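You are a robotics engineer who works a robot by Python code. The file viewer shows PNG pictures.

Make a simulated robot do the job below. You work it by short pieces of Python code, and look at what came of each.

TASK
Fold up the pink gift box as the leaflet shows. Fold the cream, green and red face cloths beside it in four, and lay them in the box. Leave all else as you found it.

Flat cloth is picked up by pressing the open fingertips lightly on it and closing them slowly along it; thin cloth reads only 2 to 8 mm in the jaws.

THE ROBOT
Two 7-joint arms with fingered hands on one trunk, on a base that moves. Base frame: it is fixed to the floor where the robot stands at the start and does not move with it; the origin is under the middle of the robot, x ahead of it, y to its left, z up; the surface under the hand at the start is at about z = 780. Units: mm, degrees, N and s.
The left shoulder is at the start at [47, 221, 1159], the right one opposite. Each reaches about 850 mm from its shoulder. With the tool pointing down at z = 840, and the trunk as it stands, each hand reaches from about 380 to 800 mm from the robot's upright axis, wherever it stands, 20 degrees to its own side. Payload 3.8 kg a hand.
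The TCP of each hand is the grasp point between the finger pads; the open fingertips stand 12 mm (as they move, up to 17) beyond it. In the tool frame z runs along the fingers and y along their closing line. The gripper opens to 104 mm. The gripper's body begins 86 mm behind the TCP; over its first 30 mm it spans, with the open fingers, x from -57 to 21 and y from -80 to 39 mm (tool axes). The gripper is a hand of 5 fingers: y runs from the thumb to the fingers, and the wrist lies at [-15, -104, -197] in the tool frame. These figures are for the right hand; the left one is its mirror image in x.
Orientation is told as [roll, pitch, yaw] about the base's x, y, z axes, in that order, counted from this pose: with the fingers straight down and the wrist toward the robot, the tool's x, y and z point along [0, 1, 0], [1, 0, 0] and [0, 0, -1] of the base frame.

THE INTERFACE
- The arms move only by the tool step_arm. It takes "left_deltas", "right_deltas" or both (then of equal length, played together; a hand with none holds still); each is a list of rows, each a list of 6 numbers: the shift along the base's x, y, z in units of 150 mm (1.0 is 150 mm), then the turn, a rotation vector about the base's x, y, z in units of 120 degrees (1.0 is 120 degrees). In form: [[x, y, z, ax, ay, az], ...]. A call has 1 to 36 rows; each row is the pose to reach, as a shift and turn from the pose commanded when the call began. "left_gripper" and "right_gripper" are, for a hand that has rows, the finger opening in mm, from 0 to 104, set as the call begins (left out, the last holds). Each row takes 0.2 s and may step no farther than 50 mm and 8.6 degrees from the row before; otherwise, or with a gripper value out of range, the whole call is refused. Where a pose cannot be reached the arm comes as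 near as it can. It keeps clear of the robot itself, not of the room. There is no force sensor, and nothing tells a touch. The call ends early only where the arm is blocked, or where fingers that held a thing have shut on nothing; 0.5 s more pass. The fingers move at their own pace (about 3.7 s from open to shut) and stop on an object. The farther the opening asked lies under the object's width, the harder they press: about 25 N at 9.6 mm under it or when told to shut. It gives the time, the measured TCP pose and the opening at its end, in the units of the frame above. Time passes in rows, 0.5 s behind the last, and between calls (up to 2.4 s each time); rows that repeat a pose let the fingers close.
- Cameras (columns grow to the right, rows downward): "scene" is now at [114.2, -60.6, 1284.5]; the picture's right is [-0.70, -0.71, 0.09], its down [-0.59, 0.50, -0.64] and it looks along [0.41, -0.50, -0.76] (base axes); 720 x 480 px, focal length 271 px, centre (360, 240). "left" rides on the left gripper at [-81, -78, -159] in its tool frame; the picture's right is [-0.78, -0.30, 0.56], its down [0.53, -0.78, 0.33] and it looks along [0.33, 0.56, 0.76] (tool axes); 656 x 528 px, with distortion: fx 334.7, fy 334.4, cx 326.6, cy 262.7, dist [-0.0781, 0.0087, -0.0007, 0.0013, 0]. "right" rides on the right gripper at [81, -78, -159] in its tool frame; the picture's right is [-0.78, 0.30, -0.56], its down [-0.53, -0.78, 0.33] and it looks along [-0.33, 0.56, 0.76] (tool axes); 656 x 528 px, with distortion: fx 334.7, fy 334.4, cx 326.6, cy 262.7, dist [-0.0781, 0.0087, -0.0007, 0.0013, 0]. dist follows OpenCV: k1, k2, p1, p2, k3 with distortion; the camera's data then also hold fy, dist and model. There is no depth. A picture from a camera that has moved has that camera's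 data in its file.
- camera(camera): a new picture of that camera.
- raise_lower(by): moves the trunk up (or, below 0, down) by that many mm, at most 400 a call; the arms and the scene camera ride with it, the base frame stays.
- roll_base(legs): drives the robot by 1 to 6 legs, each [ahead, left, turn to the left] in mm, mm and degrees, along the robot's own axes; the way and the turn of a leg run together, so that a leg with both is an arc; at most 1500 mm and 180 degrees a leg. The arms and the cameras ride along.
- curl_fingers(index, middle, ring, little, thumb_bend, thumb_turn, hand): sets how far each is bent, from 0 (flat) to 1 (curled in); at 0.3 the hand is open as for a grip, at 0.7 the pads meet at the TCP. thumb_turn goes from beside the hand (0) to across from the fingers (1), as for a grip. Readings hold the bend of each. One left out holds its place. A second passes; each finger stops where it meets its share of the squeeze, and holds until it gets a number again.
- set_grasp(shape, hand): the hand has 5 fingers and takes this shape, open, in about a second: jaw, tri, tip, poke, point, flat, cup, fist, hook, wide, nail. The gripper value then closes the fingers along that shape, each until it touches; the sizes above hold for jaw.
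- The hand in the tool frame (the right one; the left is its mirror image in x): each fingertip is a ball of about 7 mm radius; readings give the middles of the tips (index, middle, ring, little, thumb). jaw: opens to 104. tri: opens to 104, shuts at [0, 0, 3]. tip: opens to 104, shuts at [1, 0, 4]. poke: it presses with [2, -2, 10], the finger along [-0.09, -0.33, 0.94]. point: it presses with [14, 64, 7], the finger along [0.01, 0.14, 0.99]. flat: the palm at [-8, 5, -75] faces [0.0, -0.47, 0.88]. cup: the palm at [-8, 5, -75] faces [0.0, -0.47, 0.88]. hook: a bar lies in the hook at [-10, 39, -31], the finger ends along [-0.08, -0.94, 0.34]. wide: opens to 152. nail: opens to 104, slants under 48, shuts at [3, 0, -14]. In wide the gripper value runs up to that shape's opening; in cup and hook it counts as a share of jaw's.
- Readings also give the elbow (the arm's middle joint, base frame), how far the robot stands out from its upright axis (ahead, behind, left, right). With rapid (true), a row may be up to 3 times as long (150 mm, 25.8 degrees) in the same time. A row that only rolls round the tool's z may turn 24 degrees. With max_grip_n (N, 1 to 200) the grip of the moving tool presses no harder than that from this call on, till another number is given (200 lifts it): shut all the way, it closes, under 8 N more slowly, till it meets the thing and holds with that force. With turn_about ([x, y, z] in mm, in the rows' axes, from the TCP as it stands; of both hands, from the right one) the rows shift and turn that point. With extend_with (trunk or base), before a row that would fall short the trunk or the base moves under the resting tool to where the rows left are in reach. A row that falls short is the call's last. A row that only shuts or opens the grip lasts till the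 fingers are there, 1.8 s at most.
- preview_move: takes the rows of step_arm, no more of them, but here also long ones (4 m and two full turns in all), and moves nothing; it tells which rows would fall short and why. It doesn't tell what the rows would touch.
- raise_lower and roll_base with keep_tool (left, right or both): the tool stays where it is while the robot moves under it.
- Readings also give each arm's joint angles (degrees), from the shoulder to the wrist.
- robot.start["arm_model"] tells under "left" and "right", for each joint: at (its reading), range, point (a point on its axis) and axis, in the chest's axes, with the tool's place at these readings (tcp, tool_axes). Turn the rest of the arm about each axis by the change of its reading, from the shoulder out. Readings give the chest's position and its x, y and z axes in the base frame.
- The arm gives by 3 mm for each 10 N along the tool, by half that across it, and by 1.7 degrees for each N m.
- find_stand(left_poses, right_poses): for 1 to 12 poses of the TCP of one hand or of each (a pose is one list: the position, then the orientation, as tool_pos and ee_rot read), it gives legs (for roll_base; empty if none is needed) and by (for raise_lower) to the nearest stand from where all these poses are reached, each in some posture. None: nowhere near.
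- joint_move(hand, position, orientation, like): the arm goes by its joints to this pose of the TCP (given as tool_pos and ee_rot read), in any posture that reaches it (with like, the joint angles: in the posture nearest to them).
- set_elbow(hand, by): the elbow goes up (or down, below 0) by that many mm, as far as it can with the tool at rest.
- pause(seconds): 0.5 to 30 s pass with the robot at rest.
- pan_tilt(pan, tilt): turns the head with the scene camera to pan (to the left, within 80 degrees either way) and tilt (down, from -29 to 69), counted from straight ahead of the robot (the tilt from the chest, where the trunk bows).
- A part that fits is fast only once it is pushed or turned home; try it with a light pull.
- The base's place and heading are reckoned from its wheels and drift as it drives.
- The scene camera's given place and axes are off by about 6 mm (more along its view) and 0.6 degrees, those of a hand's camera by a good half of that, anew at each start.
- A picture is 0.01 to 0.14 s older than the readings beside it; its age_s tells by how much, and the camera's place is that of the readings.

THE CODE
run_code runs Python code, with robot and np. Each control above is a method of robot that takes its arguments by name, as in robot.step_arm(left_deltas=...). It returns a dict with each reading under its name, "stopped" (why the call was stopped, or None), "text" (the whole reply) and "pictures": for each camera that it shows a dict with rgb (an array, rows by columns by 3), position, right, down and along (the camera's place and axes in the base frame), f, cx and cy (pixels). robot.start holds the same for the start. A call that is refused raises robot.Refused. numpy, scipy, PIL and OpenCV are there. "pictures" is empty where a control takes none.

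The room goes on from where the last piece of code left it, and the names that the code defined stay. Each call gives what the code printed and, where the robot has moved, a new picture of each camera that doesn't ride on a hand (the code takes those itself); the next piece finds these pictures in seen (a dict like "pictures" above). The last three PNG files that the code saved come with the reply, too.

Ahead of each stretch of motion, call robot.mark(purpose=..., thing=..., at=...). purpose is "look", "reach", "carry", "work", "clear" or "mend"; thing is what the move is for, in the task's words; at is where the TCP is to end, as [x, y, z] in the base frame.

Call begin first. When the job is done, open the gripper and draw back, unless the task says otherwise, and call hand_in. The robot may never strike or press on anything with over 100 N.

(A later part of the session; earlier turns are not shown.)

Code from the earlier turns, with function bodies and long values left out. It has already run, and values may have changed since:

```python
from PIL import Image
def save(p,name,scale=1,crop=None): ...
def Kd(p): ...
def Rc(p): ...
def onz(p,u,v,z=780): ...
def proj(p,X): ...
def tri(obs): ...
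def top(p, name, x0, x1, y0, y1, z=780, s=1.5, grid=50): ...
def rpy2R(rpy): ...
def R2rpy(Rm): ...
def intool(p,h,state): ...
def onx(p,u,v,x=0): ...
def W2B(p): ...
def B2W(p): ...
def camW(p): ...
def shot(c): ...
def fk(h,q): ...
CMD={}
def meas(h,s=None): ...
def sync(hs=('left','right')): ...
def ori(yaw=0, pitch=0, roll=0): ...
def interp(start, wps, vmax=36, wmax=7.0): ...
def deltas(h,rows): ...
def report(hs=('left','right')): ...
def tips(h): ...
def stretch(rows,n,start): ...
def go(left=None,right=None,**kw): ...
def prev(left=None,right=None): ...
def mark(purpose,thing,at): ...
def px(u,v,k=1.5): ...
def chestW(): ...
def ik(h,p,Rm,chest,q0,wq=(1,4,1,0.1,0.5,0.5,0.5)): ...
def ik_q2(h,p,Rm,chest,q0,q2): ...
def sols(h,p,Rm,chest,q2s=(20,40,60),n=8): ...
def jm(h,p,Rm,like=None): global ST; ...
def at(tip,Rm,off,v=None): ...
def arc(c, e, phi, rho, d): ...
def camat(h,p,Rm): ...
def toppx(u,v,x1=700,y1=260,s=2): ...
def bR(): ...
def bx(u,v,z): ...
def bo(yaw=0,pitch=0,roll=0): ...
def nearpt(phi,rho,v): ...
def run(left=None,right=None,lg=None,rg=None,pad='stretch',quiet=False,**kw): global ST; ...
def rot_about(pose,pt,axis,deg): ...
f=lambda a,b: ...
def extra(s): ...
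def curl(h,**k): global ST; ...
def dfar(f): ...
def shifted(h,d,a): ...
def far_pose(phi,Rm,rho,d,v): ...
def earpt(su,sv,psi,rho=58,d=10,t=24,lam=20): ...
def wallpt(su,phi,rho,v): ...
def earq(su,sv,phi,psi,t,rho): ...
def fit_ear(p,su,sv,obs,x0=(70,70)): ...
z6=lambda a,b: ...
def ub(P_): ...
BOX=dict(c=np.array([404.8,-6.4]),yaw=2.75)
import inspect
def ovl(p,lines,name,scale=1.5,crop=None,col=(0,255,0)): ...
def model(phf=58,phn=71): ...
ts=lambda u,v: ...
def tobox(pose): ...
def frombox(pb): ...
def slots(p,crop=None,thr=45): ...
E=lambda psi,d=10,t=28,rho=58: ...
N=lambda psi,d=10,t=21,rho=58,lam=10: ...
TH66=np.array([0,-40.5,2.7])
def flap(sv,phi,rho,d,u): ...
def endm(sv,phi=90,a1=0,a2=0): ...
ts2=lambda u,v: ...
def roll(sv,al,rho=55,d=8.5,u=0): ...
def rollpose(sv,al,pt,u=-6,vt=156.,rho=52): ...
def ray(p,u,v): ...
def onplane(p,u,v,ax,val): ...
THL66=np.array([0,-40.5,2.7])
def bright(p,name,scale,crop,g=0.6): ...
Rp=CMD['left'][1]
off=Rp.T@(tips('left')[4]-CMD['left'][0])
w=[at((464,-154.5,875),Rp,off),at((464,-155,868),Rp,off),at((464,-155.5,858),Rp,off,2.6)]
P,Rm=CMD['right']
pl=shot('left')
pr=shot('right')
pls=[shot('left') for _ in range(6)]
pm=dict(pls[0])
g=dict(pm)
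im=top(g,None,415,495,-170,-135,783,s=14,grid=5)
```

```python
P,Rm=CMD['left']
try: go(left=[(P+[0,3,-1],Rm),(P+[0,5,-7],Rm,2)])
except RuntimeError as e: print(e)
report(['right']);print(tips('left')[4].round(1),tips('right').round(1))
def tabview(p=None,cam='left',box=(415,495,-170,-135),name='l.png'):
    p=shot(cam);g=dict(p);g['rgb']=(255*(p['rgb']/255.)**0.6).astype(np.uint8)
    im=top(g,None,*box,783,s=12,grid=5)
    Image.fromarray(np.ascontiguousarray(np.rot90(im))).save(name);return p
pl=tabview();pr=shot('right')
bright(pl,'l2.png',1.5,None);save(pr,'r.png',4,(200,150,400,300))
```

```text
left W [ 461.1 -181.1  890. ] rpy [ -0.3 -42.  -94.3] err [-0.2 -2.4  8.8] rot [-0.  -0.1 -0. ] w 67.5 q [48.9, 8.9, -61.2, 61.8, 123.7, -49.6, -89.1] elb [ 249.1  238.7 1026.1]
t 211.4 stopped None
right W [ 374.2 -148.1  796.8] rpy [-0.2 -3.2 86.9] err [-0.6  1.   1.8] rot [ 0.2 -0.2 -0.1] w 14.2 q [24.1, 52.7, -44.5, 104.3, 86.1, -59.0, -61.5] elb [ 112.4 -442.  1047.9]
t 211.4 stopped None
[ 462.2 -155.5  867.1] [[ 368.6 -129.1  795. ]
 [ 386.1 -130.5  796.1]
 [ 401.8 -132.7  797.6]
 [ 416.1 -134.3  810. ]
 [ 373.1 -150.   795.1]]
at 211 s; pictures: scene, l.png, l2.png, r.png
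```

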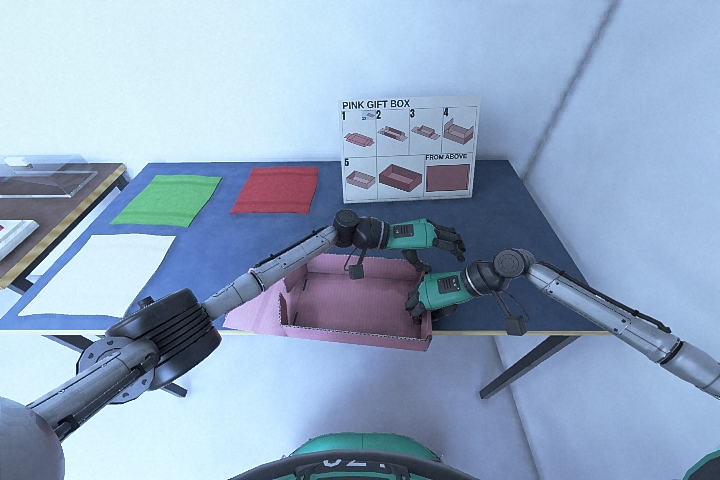

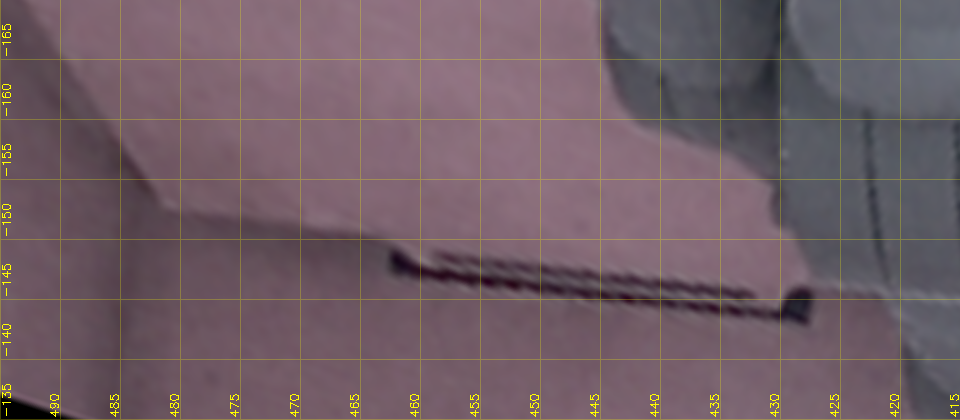

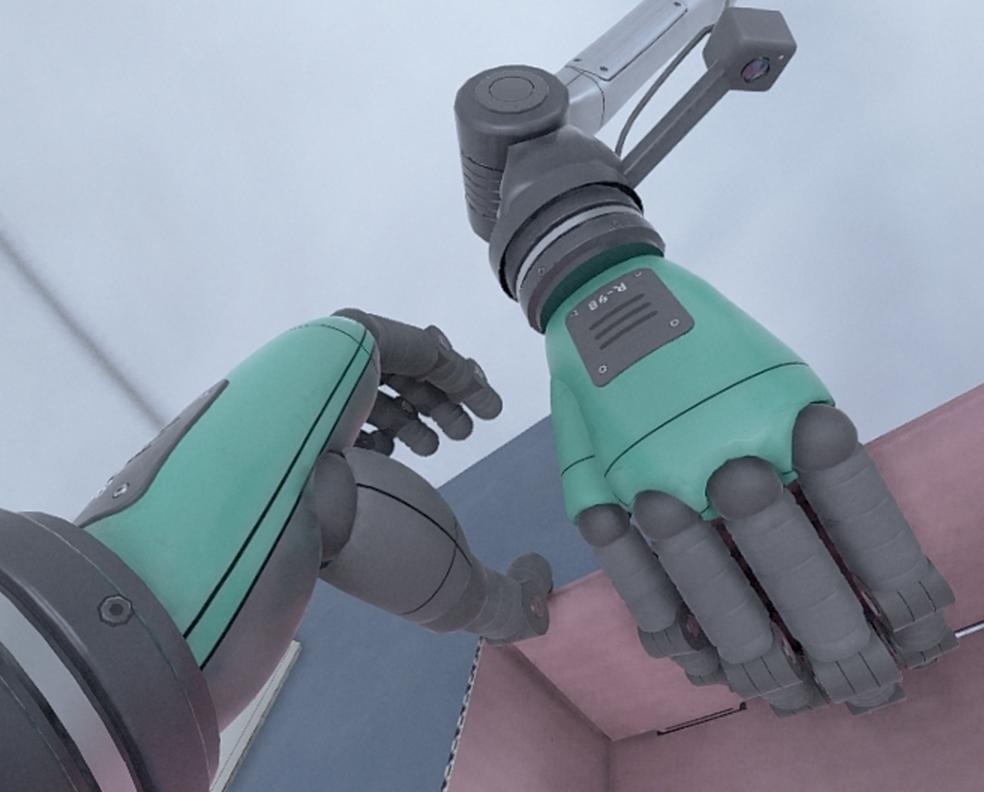

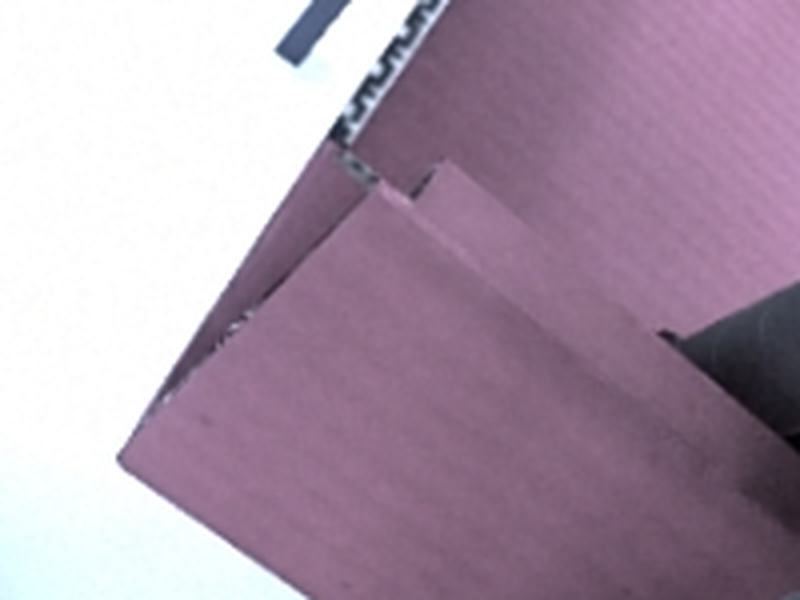

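```python
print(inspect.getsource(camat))
pc=camat('right',np.array([508.9,-100.9,873.1]),ori(72.1,-42.1,-0.1)) if 'def camat(h' in inspect.getsource(camat) else None
```

```text
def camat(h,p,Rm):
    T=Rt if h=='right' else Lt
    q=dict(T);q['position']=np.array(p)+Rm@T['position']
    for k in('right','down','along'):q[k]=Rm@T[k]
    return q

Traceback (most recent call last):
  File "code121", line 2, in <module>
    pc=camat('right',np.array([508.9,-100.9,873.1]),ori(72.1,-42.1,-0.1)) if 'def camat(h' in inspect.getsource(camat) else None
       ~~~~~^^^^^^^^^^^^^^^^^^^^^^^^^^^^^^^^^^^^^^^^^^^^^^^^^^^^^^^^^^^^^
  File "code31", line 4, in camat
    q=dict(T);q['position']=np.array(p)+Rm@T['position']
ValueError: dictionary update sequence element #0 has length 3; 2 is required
at 211 s; pictures: none, as the robot has not moved
```

```python
def camtool(p,h):
    P_,R_=meas(h);q={k:v for k,v in p.items() if k!='rgb'}
    q['position']=R_.T@(np.array(p['position'])-P_)
    for k in('right','down','along'):q[k]=R_.T@np.array(p[k])
    return q
Rt=camtool(pr,'right');Lt=camtool(pl,'left');print(Rt['position'],Lt['position'])
pc=camat('right',np.array([508.9,-100.9,873.1]),ori(72.1,-42.1,-0.1))
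A_=onz(pc,*px(350,770),785);B_=onz(pc,*px(105,672),786)
e_=(B_-A_);e_[2]=0;e_/=np.linalg.norm(e_);n_=np.cross(e_,[0,0,1])
print(A_,B_,np.linalg.norm(B_-A_))
for q in [(468,634),(380,596),(285,556),(170,544),(105,672),(350,770)]:
    d_=ray(pc,*px(*q));t_=((A_-pc['position'])@n_)/(d_@n_);X_=pc['position']+t_*d_;print(q,round((X_-A_)@e_,1),round(X_[2],1))
```

```text
[  80.2  -77.9 -157.9] [ -81.3  -78.7 -157.7]
[ 493.7 -155.1  785. ] [ 417.3 -127.8  786. ] 81.12589897693245
(468, 634) 3.0 853.7
(380, 596) 31.8 852.2
(285, 556) 59.1 850.0
(170, 544) 84.4 837.2
(105, 672) 81.1 786.0
(350, 770) 0.0 785.0
at 211 s; pictures: none, as the robot has not moved
```

```python
P,Rm=CMD['left'];Pr,Rr=CMD['right']
try: go(left=[(P+[0,1.5,-5],Rm,1.8)],right=[(Pr+[0,0,-3],Rr)])
except RuntimeError as e: print(e)
print(tips('left')[4].round(1),tips('right').round(1))
pl=tabview();pr=shot('right')
bright(pl,'l2.png',1.5,None);save(pr,'r.png',4,(200,150,400,300))
```

```text
left W [ 461.6 -179.   887.8] rpy [  0.1 -42.  -94.6] err [ 0.2 -1.8 11.6] rot [-0.  -0.4 -0.1] w 66.6 q [48.7, 8.9, -60.9, 61.3, 123.7, -50.1, -89.7] elb [ 248.2  238.4 1024.9]
right W [ 374.2 -147.9  795.6] rpy [-0.3 -3.3 86.9] err [-0.5  1.2  3.6] rot [ 0.3 -0.3 -0.1] w 14.3 q [24.0, 52.5, -44.5, 104.1, 86.1, -58.8, -61.9] elb [ 112.4 -442.1 1047.1]
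t 212.5 stopped None
[ 462.8 -155.4  867.2] [[ 368.7 -128.9  793.8]
 [ 384.9 -131.4  794.8]
 [ 401.8 -132.5  796.5]
 [ 416.1 -134.1  808.9]
 [ 373.8 -149.3  794.5]]
at 212 s; pictures: scene, l.png, l2.png, r.png
```

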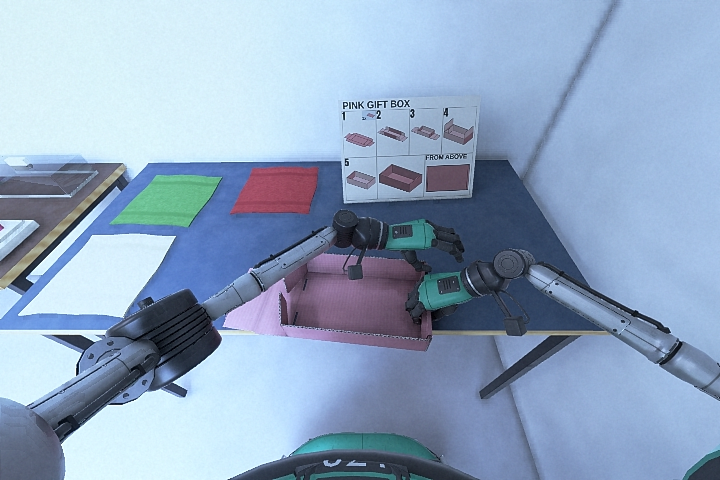

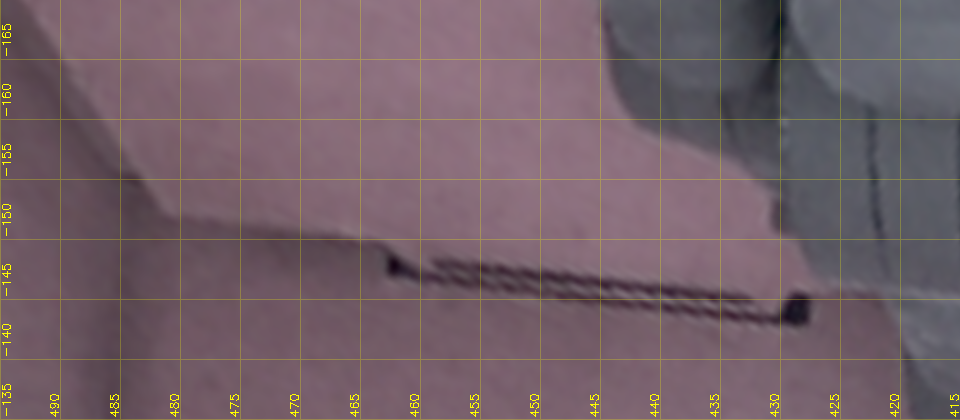

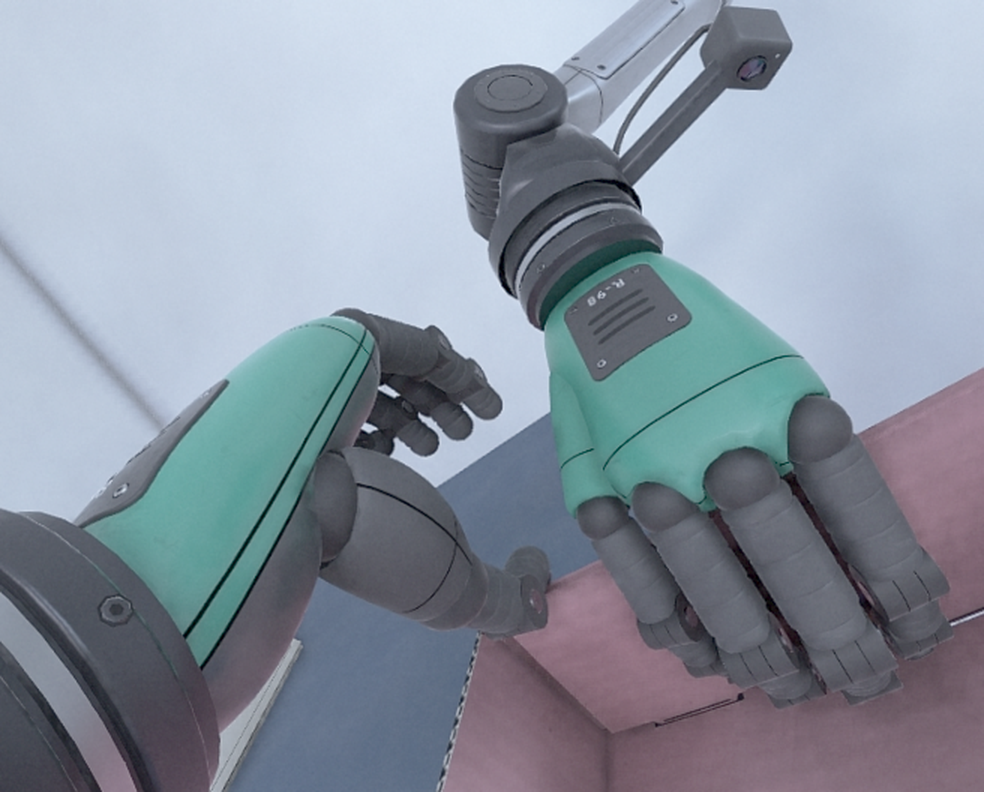

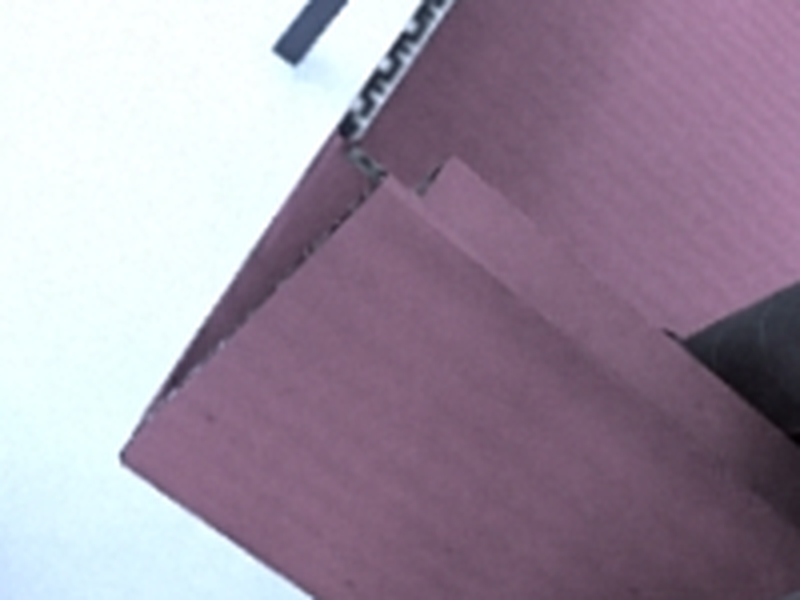

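```python
Pr,Rr=CMD['right']
try: go(right=[(Pr,Rr)]*3,rg=0,max_grip_n=30)
except RuntimeError as e: print(e)
report(['left'])
print(tips('left')[4].round(1),tips('right').round(1))
pl=tabview();pr=shot('right')
bright(pl,'l2.png',1.5,None);bright(pl,'l3.png',12,(610,390,656,440))
```

```text
right W [ 374.  -147.9  795.3] rpy [-0.3 -3.3 87. ] err [-0.7  1.1  3.3] rot [ 0.3 -0.3 -0. ] w 13.0 q [24.0, 52.5, -44.5, 104.1, 86.2, -58.9, -62.0] elb [ 112.4 -442.1 1047.1]
t 213.3 stopped None
left W [ 462.  -178.9  887.7] rpy [  0.1 -42.  -94.6] err [ 0.7 -1.8 11.5] rot [-0.  -0.4 -0.1] w 66.6 q [48.8, 8.9, -60.9, 61.2, 123.7, -50.1, -89.8] elb [ 248.2  238.4 1024.9]
t 213.3 stopped None
[ 463.2 -155.4  867.1] [[ 369.3 -129.8  793.6]
 [ 385.4 -131.3  794.7]
 [ 401.9 -133.5  797. ]
 [ 417.9 -133.6  808.3]
 [ 373.6 -148.8  794.4]]
at 213 s; pictures: scene, l.png, l2.png, l3.png
```

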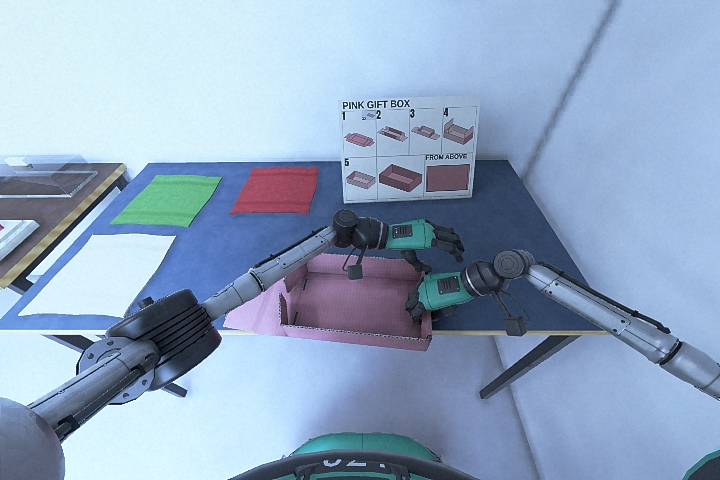

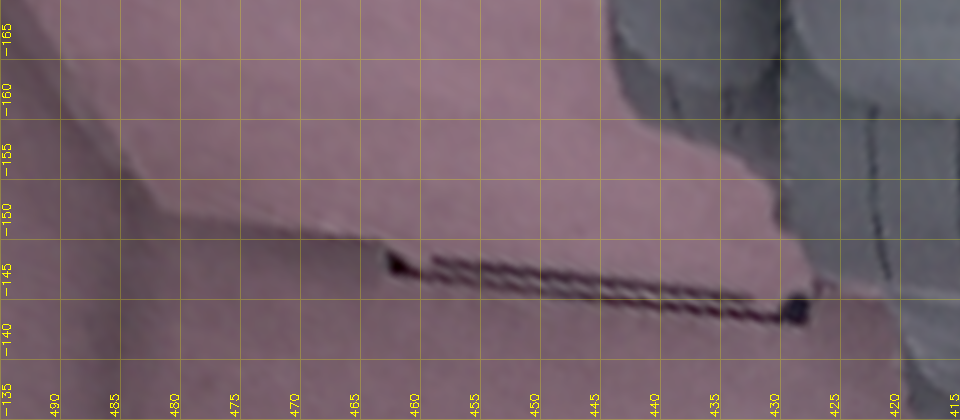

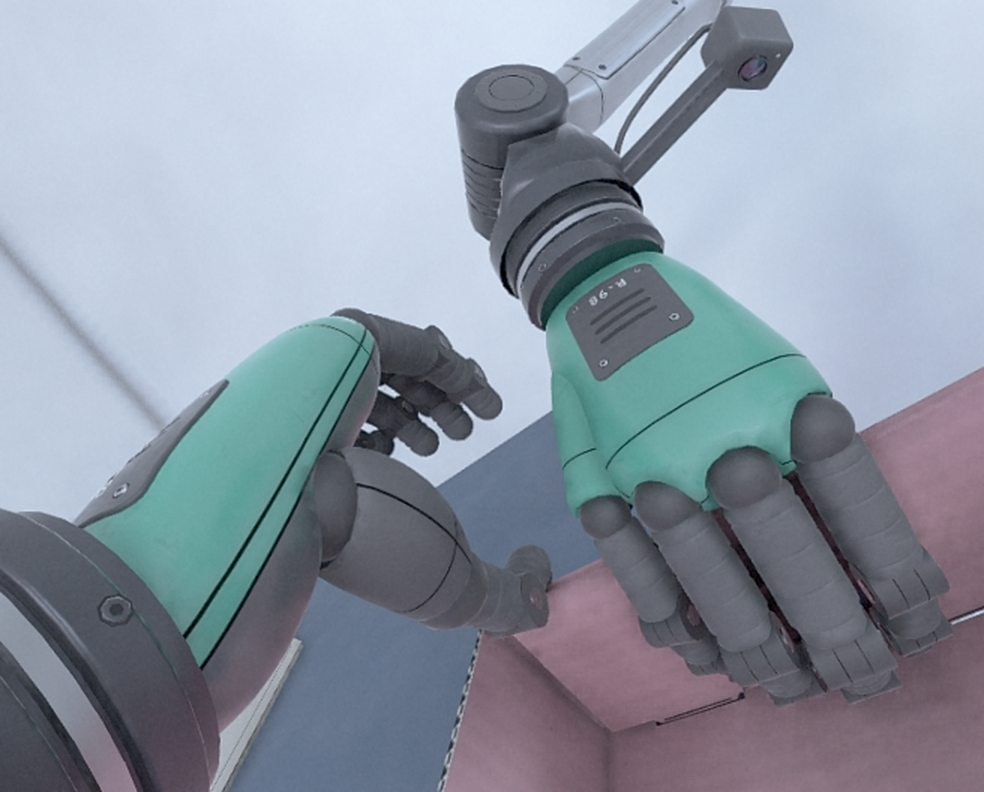

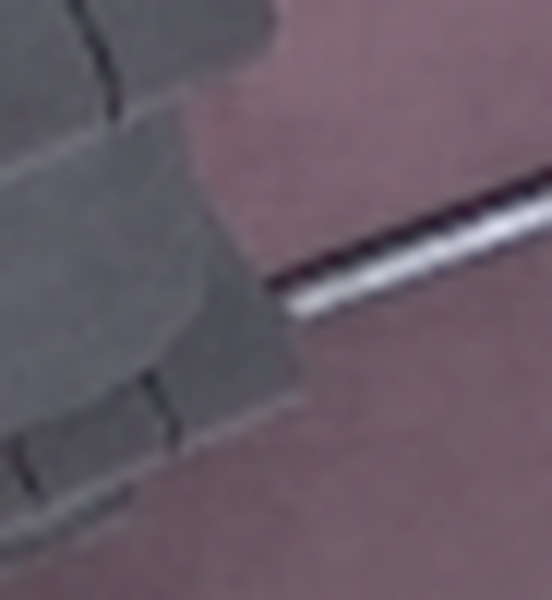

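```python
P,Rm=CMD['left'];Pr,Rr=CMD['right']
mark('clear','pink gift box (right end wall)',P+[0,0,22])
try: go(left=[(P+[0,-1,22],Rm,8)],right=[(Pr+[0,3,5],Rr),(Pr+[0,6,6],Rr),(Pr+[0,8,7],Rr)],rg=30)
except RuntimeError as e: print(e)
print(tips('left')[4].round(1),tips('right').round(1))
pl=tabview();pr=shot('right')
bright(pl,'l2.png',1.5,None);save(pr,'r.png',1.5)
```

```text
left W [ 461.9 -178.8  899.5] rpy [ -0.2 -41.9 -94.4] err [ 0.5 -0.6  1.3] rot [ 0.1 -0.2 -0.1] w 70.5 q [49.2, 10.0, -60.8, 64.2, 122.7, -49.4, -87.0] elb [ 249.4  243.9 1027. ]
right W [ 374.6 -140.5  800.1] rpy [-0.1 -3.2 86.9] err [-0.2  0.5  1.1] rot [ 0.2 -0.1 -0.1] w 33.1 q [24.6, 52.0, -44.8, 105.1, 85.0, -59.3, -59.9] elb [ 115. -440. 1046.]
t 214.4 stopped None
[ 462.1 -142.1  866.7] [[ 369.6 -112.4  797.6]
 [ 386.5 -112.7  799.4]
 [ 404.6 -116.8  801.4]
 [ 418.5 -118.6  812.7]
 [ 373.2 -157.4  797.2]]
at 214 s; pictures: scene, l.png, l2.png, r.png
```

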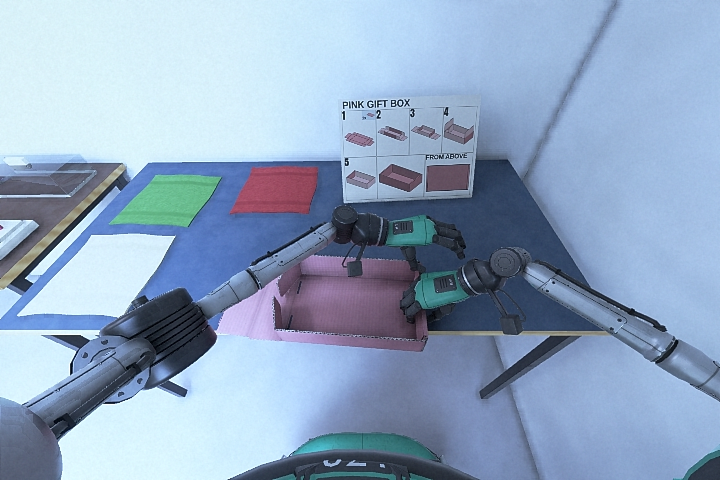

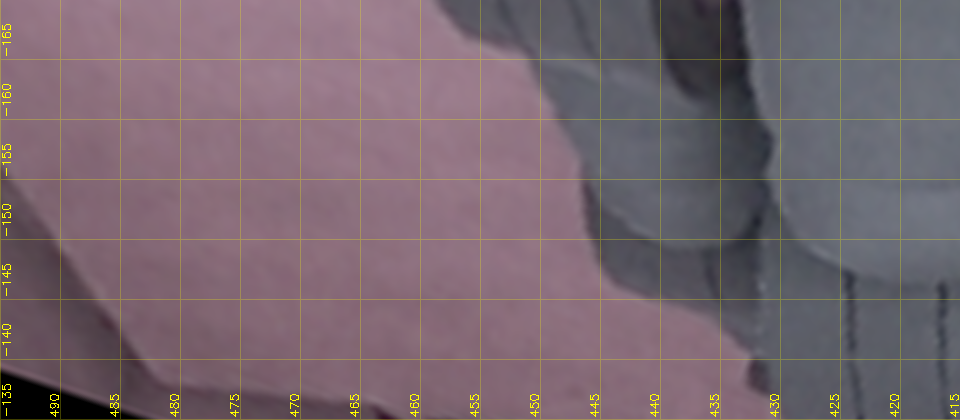

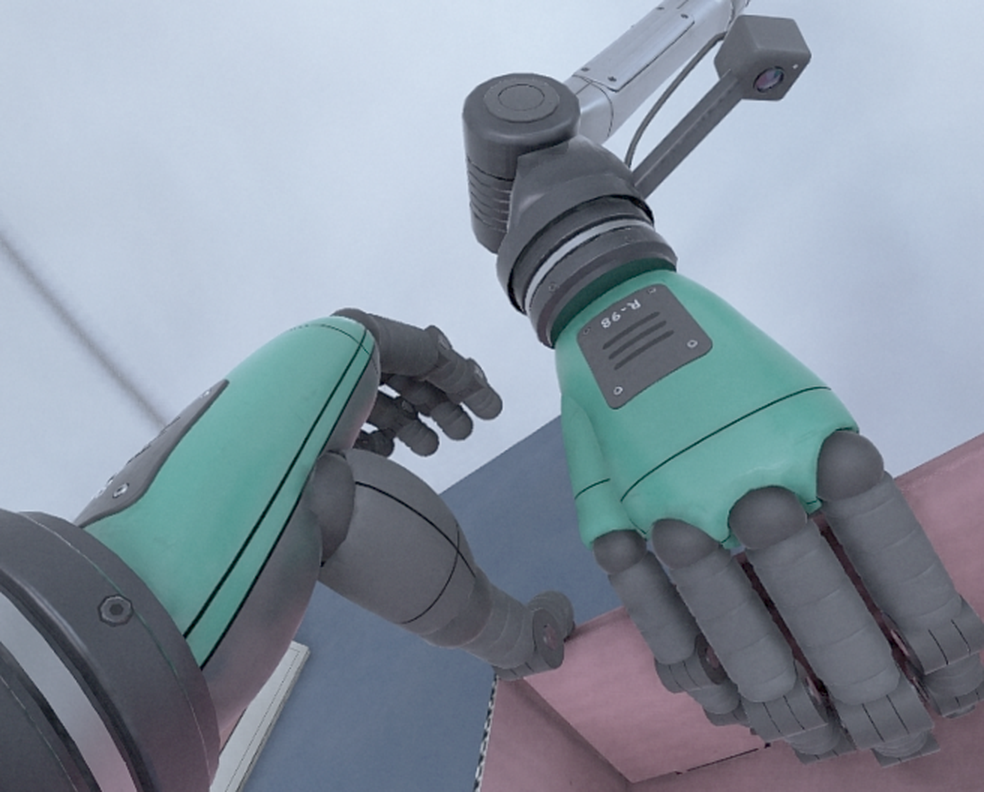

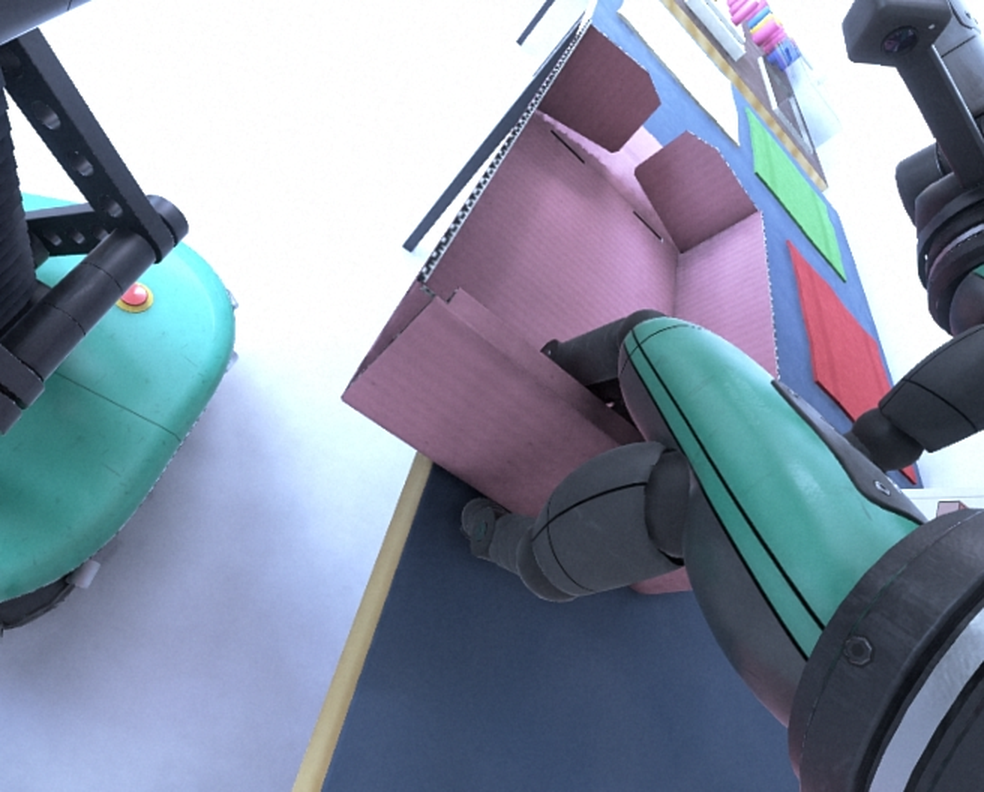

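```python
P,Rm=CMD['left'];Pr,Rr=CMD['right']
mark('clear','pink gift box (right end wall)',P+[-20,30,22])
go(left=[(P+[-2,0,16],Rm),(P+[-22,34,24],Rm)],right=[(Pr+[0,3,25],Rr),(Pr+[0,5,50],Rr)])
print(tips('left')[4].round(1),tips('right').round(1))
pl=tabview(box=(310,495,-165,-110));pr=shot('right');ps=shot('scene')
bright(pl,'l2.png',1.5,None);save(ps,'s.png',3.5,(200,200,520,370))
```

```text
left W [ 439.8 -143.6  922.4] rpy [ -0.1 -42.  -94.3] err [0.4 0.5 0.2] rot [-0.  -0.2  0.1] w 64.7 q [47.6, 20.1, -61.6, 78.9, 122.5, -46.5, -81.1] elb [ 238.4  295.  1027.9]
right W [ 374.6 -135.2  849.2] rpy [-0.2 -3.1 86.9] err [-0.2  0.9  0.2] rot [ 0.1 -0.2 -0.1] w 31.9 q [27.2, 54.4, -42.7, 111.3, 86.0, -62.9, -53.8] elb [ 119.7 -447.8 1060.2]
t 215.5 stopped None
[ 442.4 -115.   893.1] [[ 369.1 -112.5  846.3]
 [ 387.  -113.9  846. ]
 [ 403.5 -113.2  850.3]
 [ 417.9 -112.9  862.8]
 [ 372.8 -157.7  846.4]]
at 215 s; pictures: scene, l2.png, s.png
```

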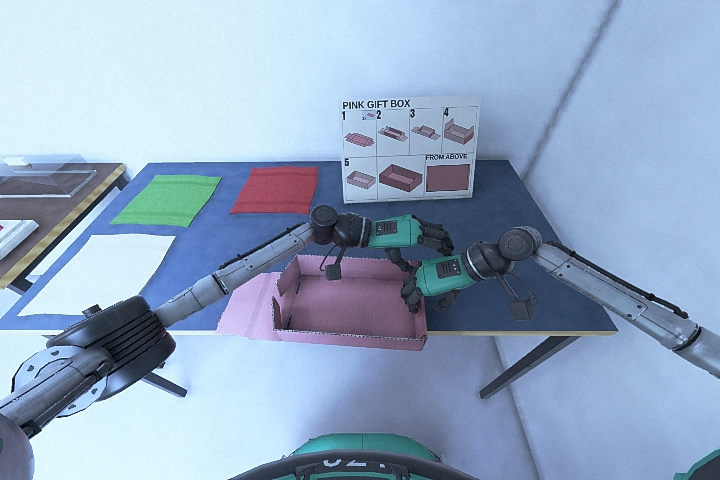

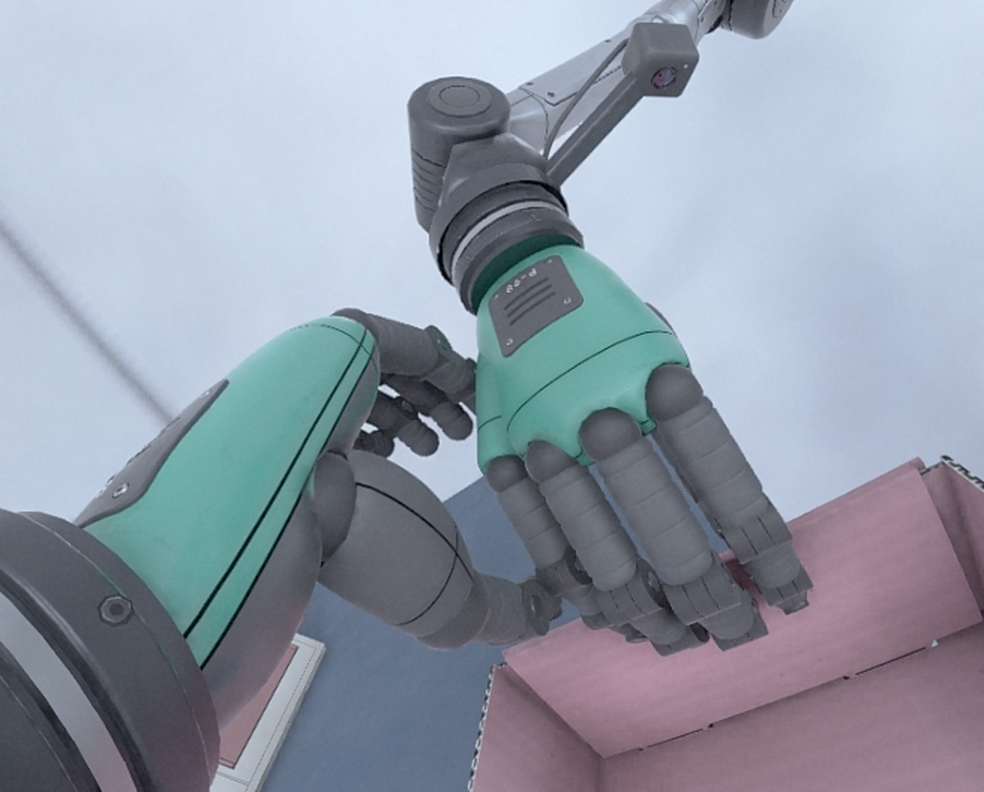

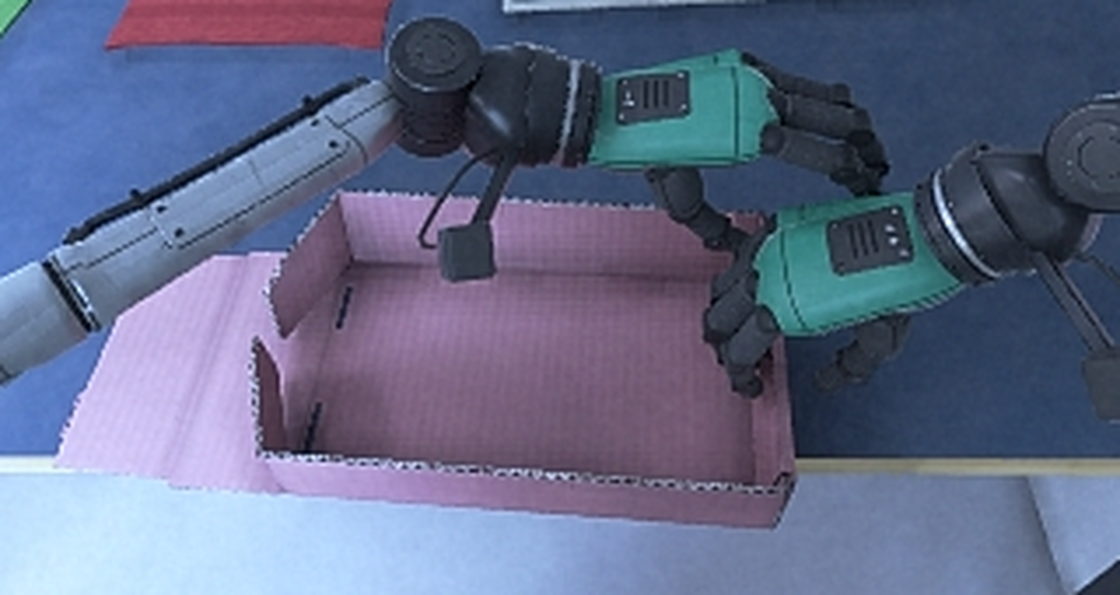

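```python
pl=shot('left');pr=shot('right');ps=shot('scene')
bright(pl,'l.png',4.5,(380,380,656,528))
for q in [(641,750),(712,726),(846,678),(938,645),(604,758),(982,622)]: print(q,onz(pl,*px(*q),783).round(1))
for o in slots(pr,thr=60): print('r',o[0].round(1),np.round(o[1:],1))
ts3=lambda u,v:(200+(u+.5)/3.5-.5,200+(v+.5)/3.5-.5)
for q in [(350,286),(339,327),(319,404),(308,448),(55,466),(215,256),(775,526)]: print('s',q,onz(ps,*ts3(*q),783).round(1))
save(pr,'r.png',1.5)
```

```text
(641, 750) [ 463.8 -132.2  783. ]
(712, 726) [ 429.6 -129.5  783. ]
(846, 678) [ 372.7 -124.7  783. ]
(938, 645) [ 338.4 -120.7  783. ]
(604, 758) [ 482.8 -135.5  783. ]
(982, 622) [ 321.3 -121.1  783. ]
r [139.6  82. ] [ 27.4   5.  -61.5]
r [122.9 -12.8] [ 23.2   1.4 -28.8]
r [380.9 159.1] [33.9  3.8 -4. ]
r [471.5 151.3] [30.6  2.7 -5.6]
r [ 262.8 -218. ] [23.3  8.3 54.7]
s (350, 286) [489.8 145.7 783. ]
s (339, 327) [456.6 148.6 783. ]
s (319, 404) [399.8 153.  783. ]
s (308, 448) [370.3 155.1 783. ]
s (55, 466) [360.  308.9 783. ]
s (215, 256) [516.5 247.4 783. ]
s (775, 526) [ 319.9 -128.7  783. ]
at 215 s; pictures: l.png, r.png
```

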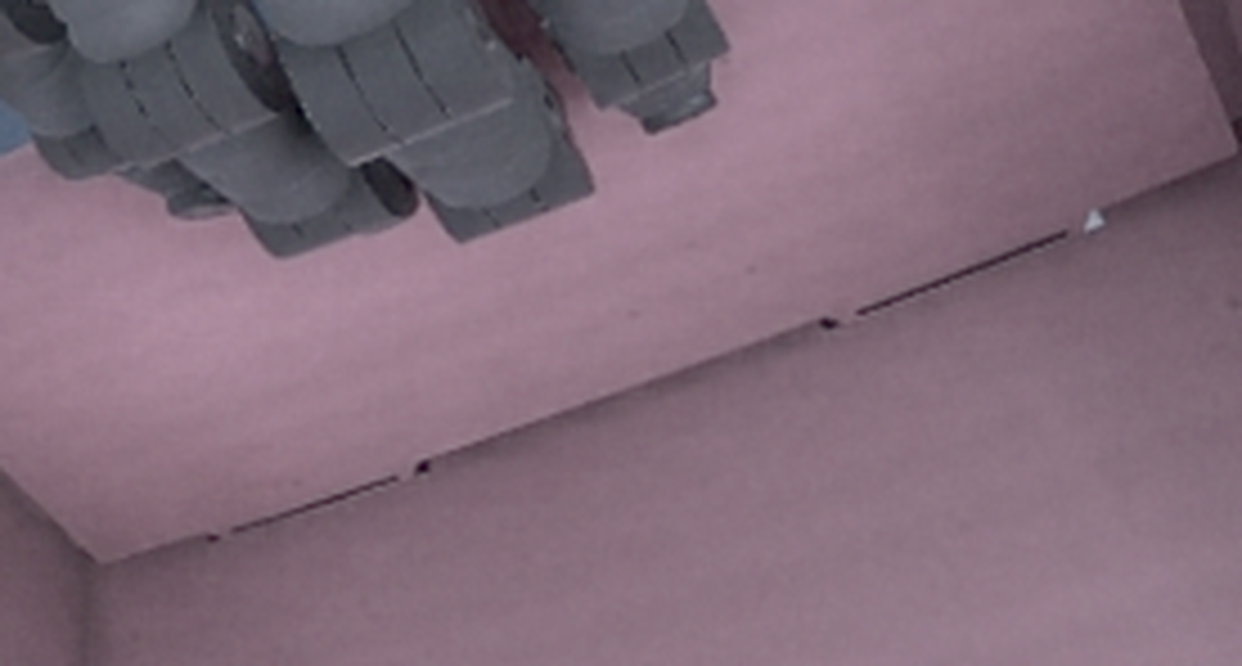

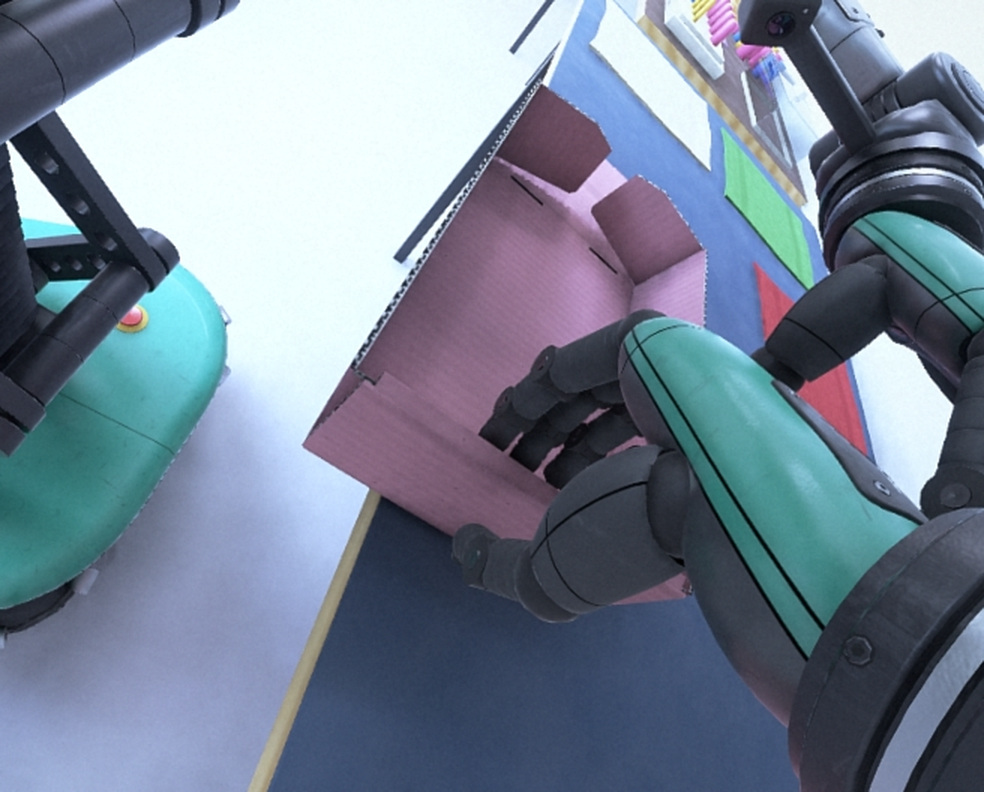

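```python
g=dict(pl);g['rgb']=(255*(pl['rgb']/255.)**0.6).astype(np.uint8)
a=np.rot90(top(g,None,415,490,-142,-122,783,s=14,grid=5));b=np.rot90(top(g,None,315,390,-132,-112,783,s=14,grid=5))
Image.fromarray(np.ascontiguousarray(np.vstack([a,b]))).save('l.png');print(pl['position'])
save(g,'l2.png',12,(550,410,640,465))
```

```text
[371.4  26.1 987.7]
at 215 s; pictures: l.png, l2.png
```

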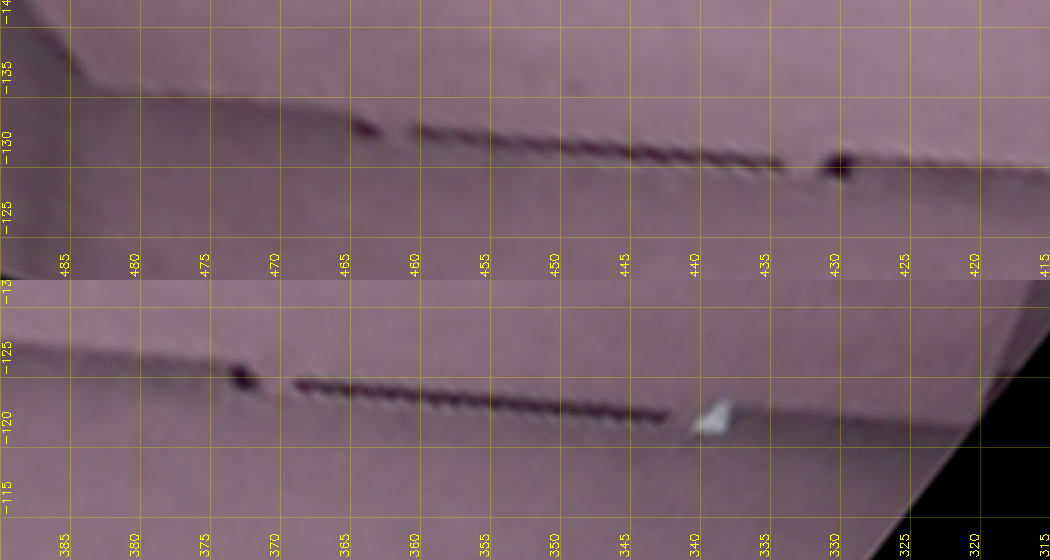

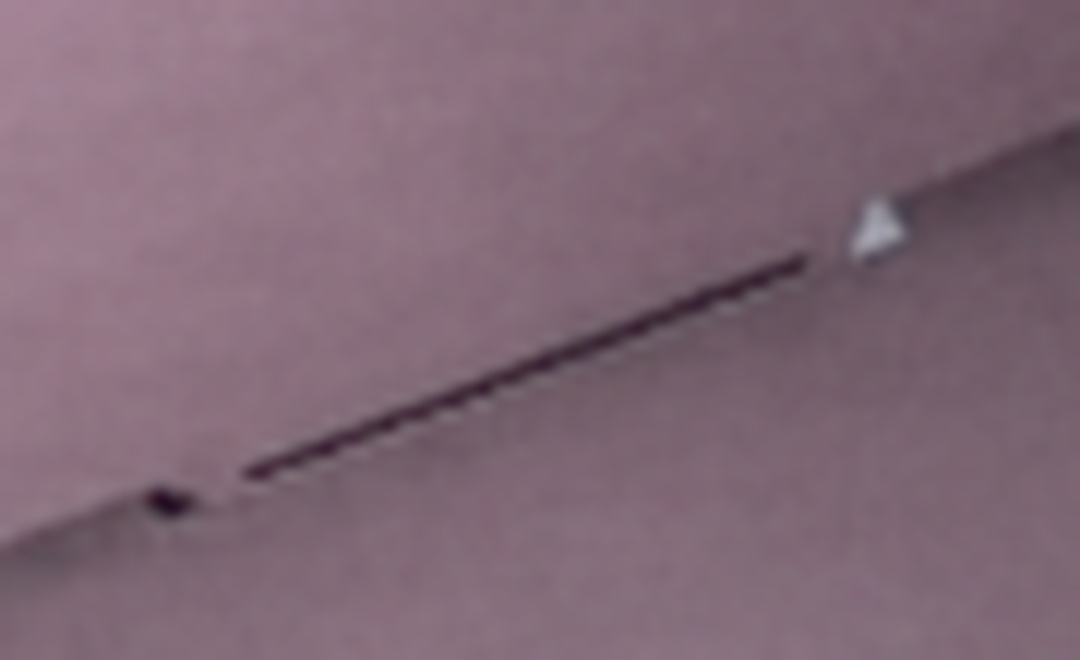

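```python
BOX['c']=np.array([413.6,13.2]);BOX['yaw']=-5.0
Pl,Rl=CMD['left'];Pr,Rr=CMD['right']
Rq=ori(-74,-42,0)
wl=[at((462,-60,895),ori(-88,-42,0),THL66),at((525,60,880),ori(-76,-42,0),THL66),at((540,125,845),Rq,THL66),at((526,130,843),Rq,THL66,14),at((500,130,843),Rq,THL66,9)]
Rh=ori(88,-26,0)
wr=[(Pr,Rr),(Pr,Rr),(Pr+[0,0,18],Rr),(Pr+[2,4,36],Rr),at((398,-90,885),ori(88,-18,0),TH66,20),at((402,-25,850),Rh,TH66,20)]
mark('work','pink gift box (turn its left end flap over the table edge)',wl[-1][0])
go(left=wl,right=wr,rg=66,pad='hold')
pl=shot('left');pr=shot('right');ps=shot('scene')
for nm,p,thr in (('l',pl,28),('r',pr,50)):
    for o in slots(p,thr=thr): print(nm,o[0].round(1),np.round(o[1:],1))
save(pr,'r.png',1.5);save(ps,'s.png',3.5,(200,200,520,370))
```

```text
left W [507.6 102.6 872.5] rpy [  0.4 -41.7 -74.3] err [-0.2 -0.2  0.4] rot [ 0.4 -0.2 -0. ] w 66.7 q [32.2, 43.1, -43.4, 78.6, 135.5, -51.1, -95.7] elb [ 160.1  404.3 1032.8]
right W [403.3  10.7 870.3] rpy [ -0.  -26.1  88.1] err [0.1 0.5 0.1] rot [ 0.1 -0.   0.1] w 64.0 q [28.3, 34.4, -43.8, 99.7, 94.2, -55.0, -63.4] elb [ 150.7 -370.7 1000.8]
t 218.7 stopped None
l [ 367.7 1053.3] [28.4  5.5 77.2]
l [ 482.5 -154.9] [ 34.1   2.7 -74. ]
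r [347.7 154.4] [33.2  3.9 -0.7]
r [439.5 154.7] [33.5  3.   0.3]
at 219 s; pictures: scene, r.png, s.png
```

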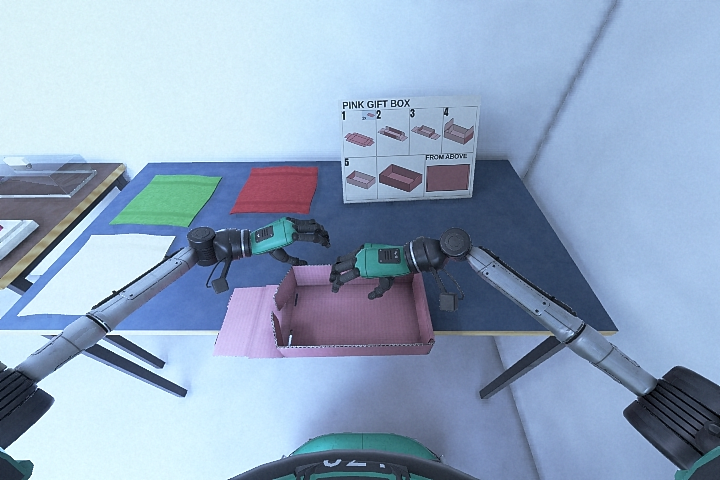

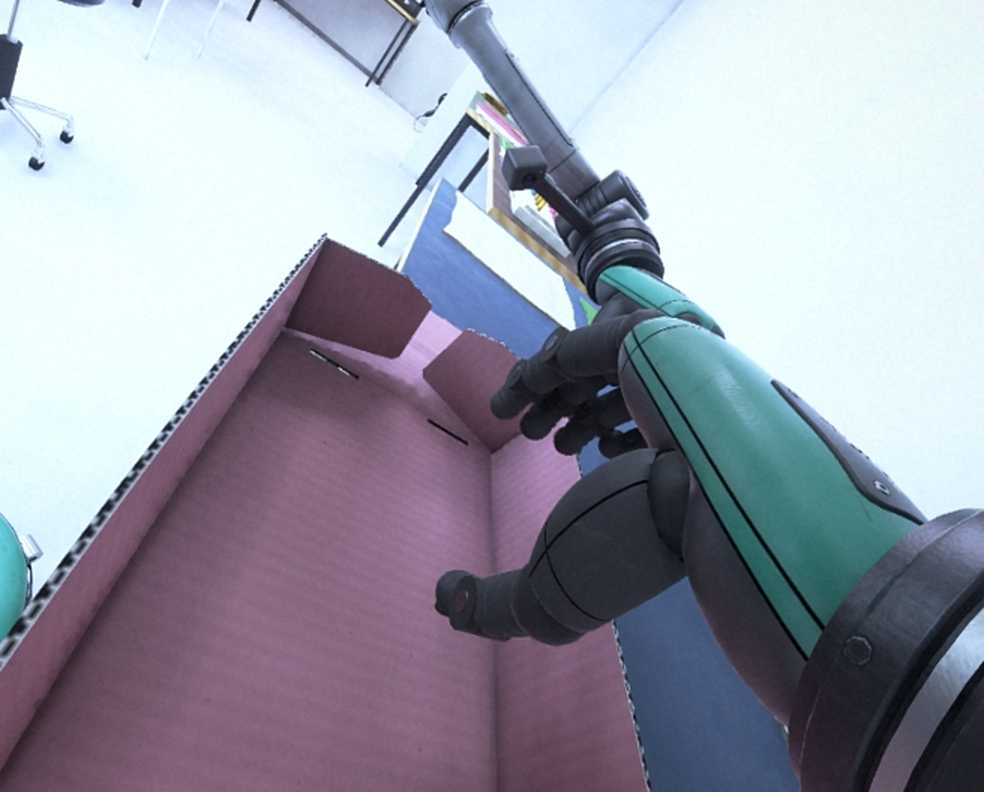

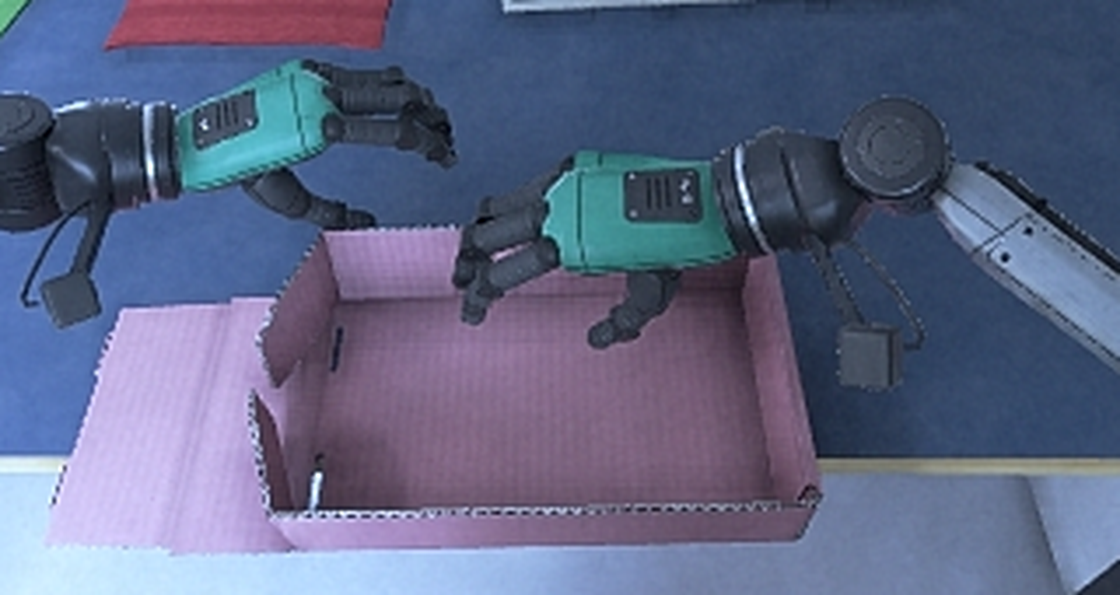

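```python
BOX['c']=np.array([394.,12.5]);BOX['yaw']=0.2
RsL=ori(-76,-48,0)
wr=[at(bx(14,-12,803),Rh,TH66),at(bx(14,-12,786),Rh,TH66,5)]
wl=[at((505,185,848),Rq,THL66,30),at((385,325,822),ori(-75,-46,0),THL66),at((332,340,795),RsL,THL66),at((331,336,758),RsL,THL66,20)]
mark('reach','pink gift box (left end flap)',wl[-1][0])
go(left=wl,right=wr,pad='hold');print(tips('left')[4].round(1),tips('right')[4].round(1))
pl=shot('left');pr=shot('right');ps=shot('scene')
for o in slots(pr,thr=50): print('r',o[0].round(1),np.round(o[1:],1))
M=model(86,86)+[[(360,-200,780),(360,600,780)]]
ovl(pl,M,'l.png');ovl(pr,M,'r.png');ovl(ps,M,'s.png',2.5,(120,200,480,400))
```

```text
left W [336.5 311.3 790.7] rpy [  0.5 -47.9 -76.3] err [-0.6 -0.4  0.8] rot [ 0.2 -0.3  0.1] w 66.6 q [-3.9, 47.3, -7.3, 65.8, 139.0, -87.7, -119.1] elb [  35.4  432.7 1018.9]
right W [410.   35.8 813.2] rpy [ -0.2 -25.5  88.1] err [0.7 0.1 7. ] rot [-0.5 -0.2  0. ] w 66.6 q [27.9, 27.2, -46.7, 88.9, 92.4, -52.8, -70.6] elb [ 155.2 -336.3  984.1]
t 221.6 stopped None
[330.9 336.3 758.6] [409.4   1.  792.8]
r [411.8 502.6] [33.7  6.3 80.5]
r [306.8 178.4] [ 33.1   6.9 -79.3]
r [346.5 153.6] [34.4  3.   0.5]
at 222 s; pictures: scene, l.png, r.png, s.png
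```

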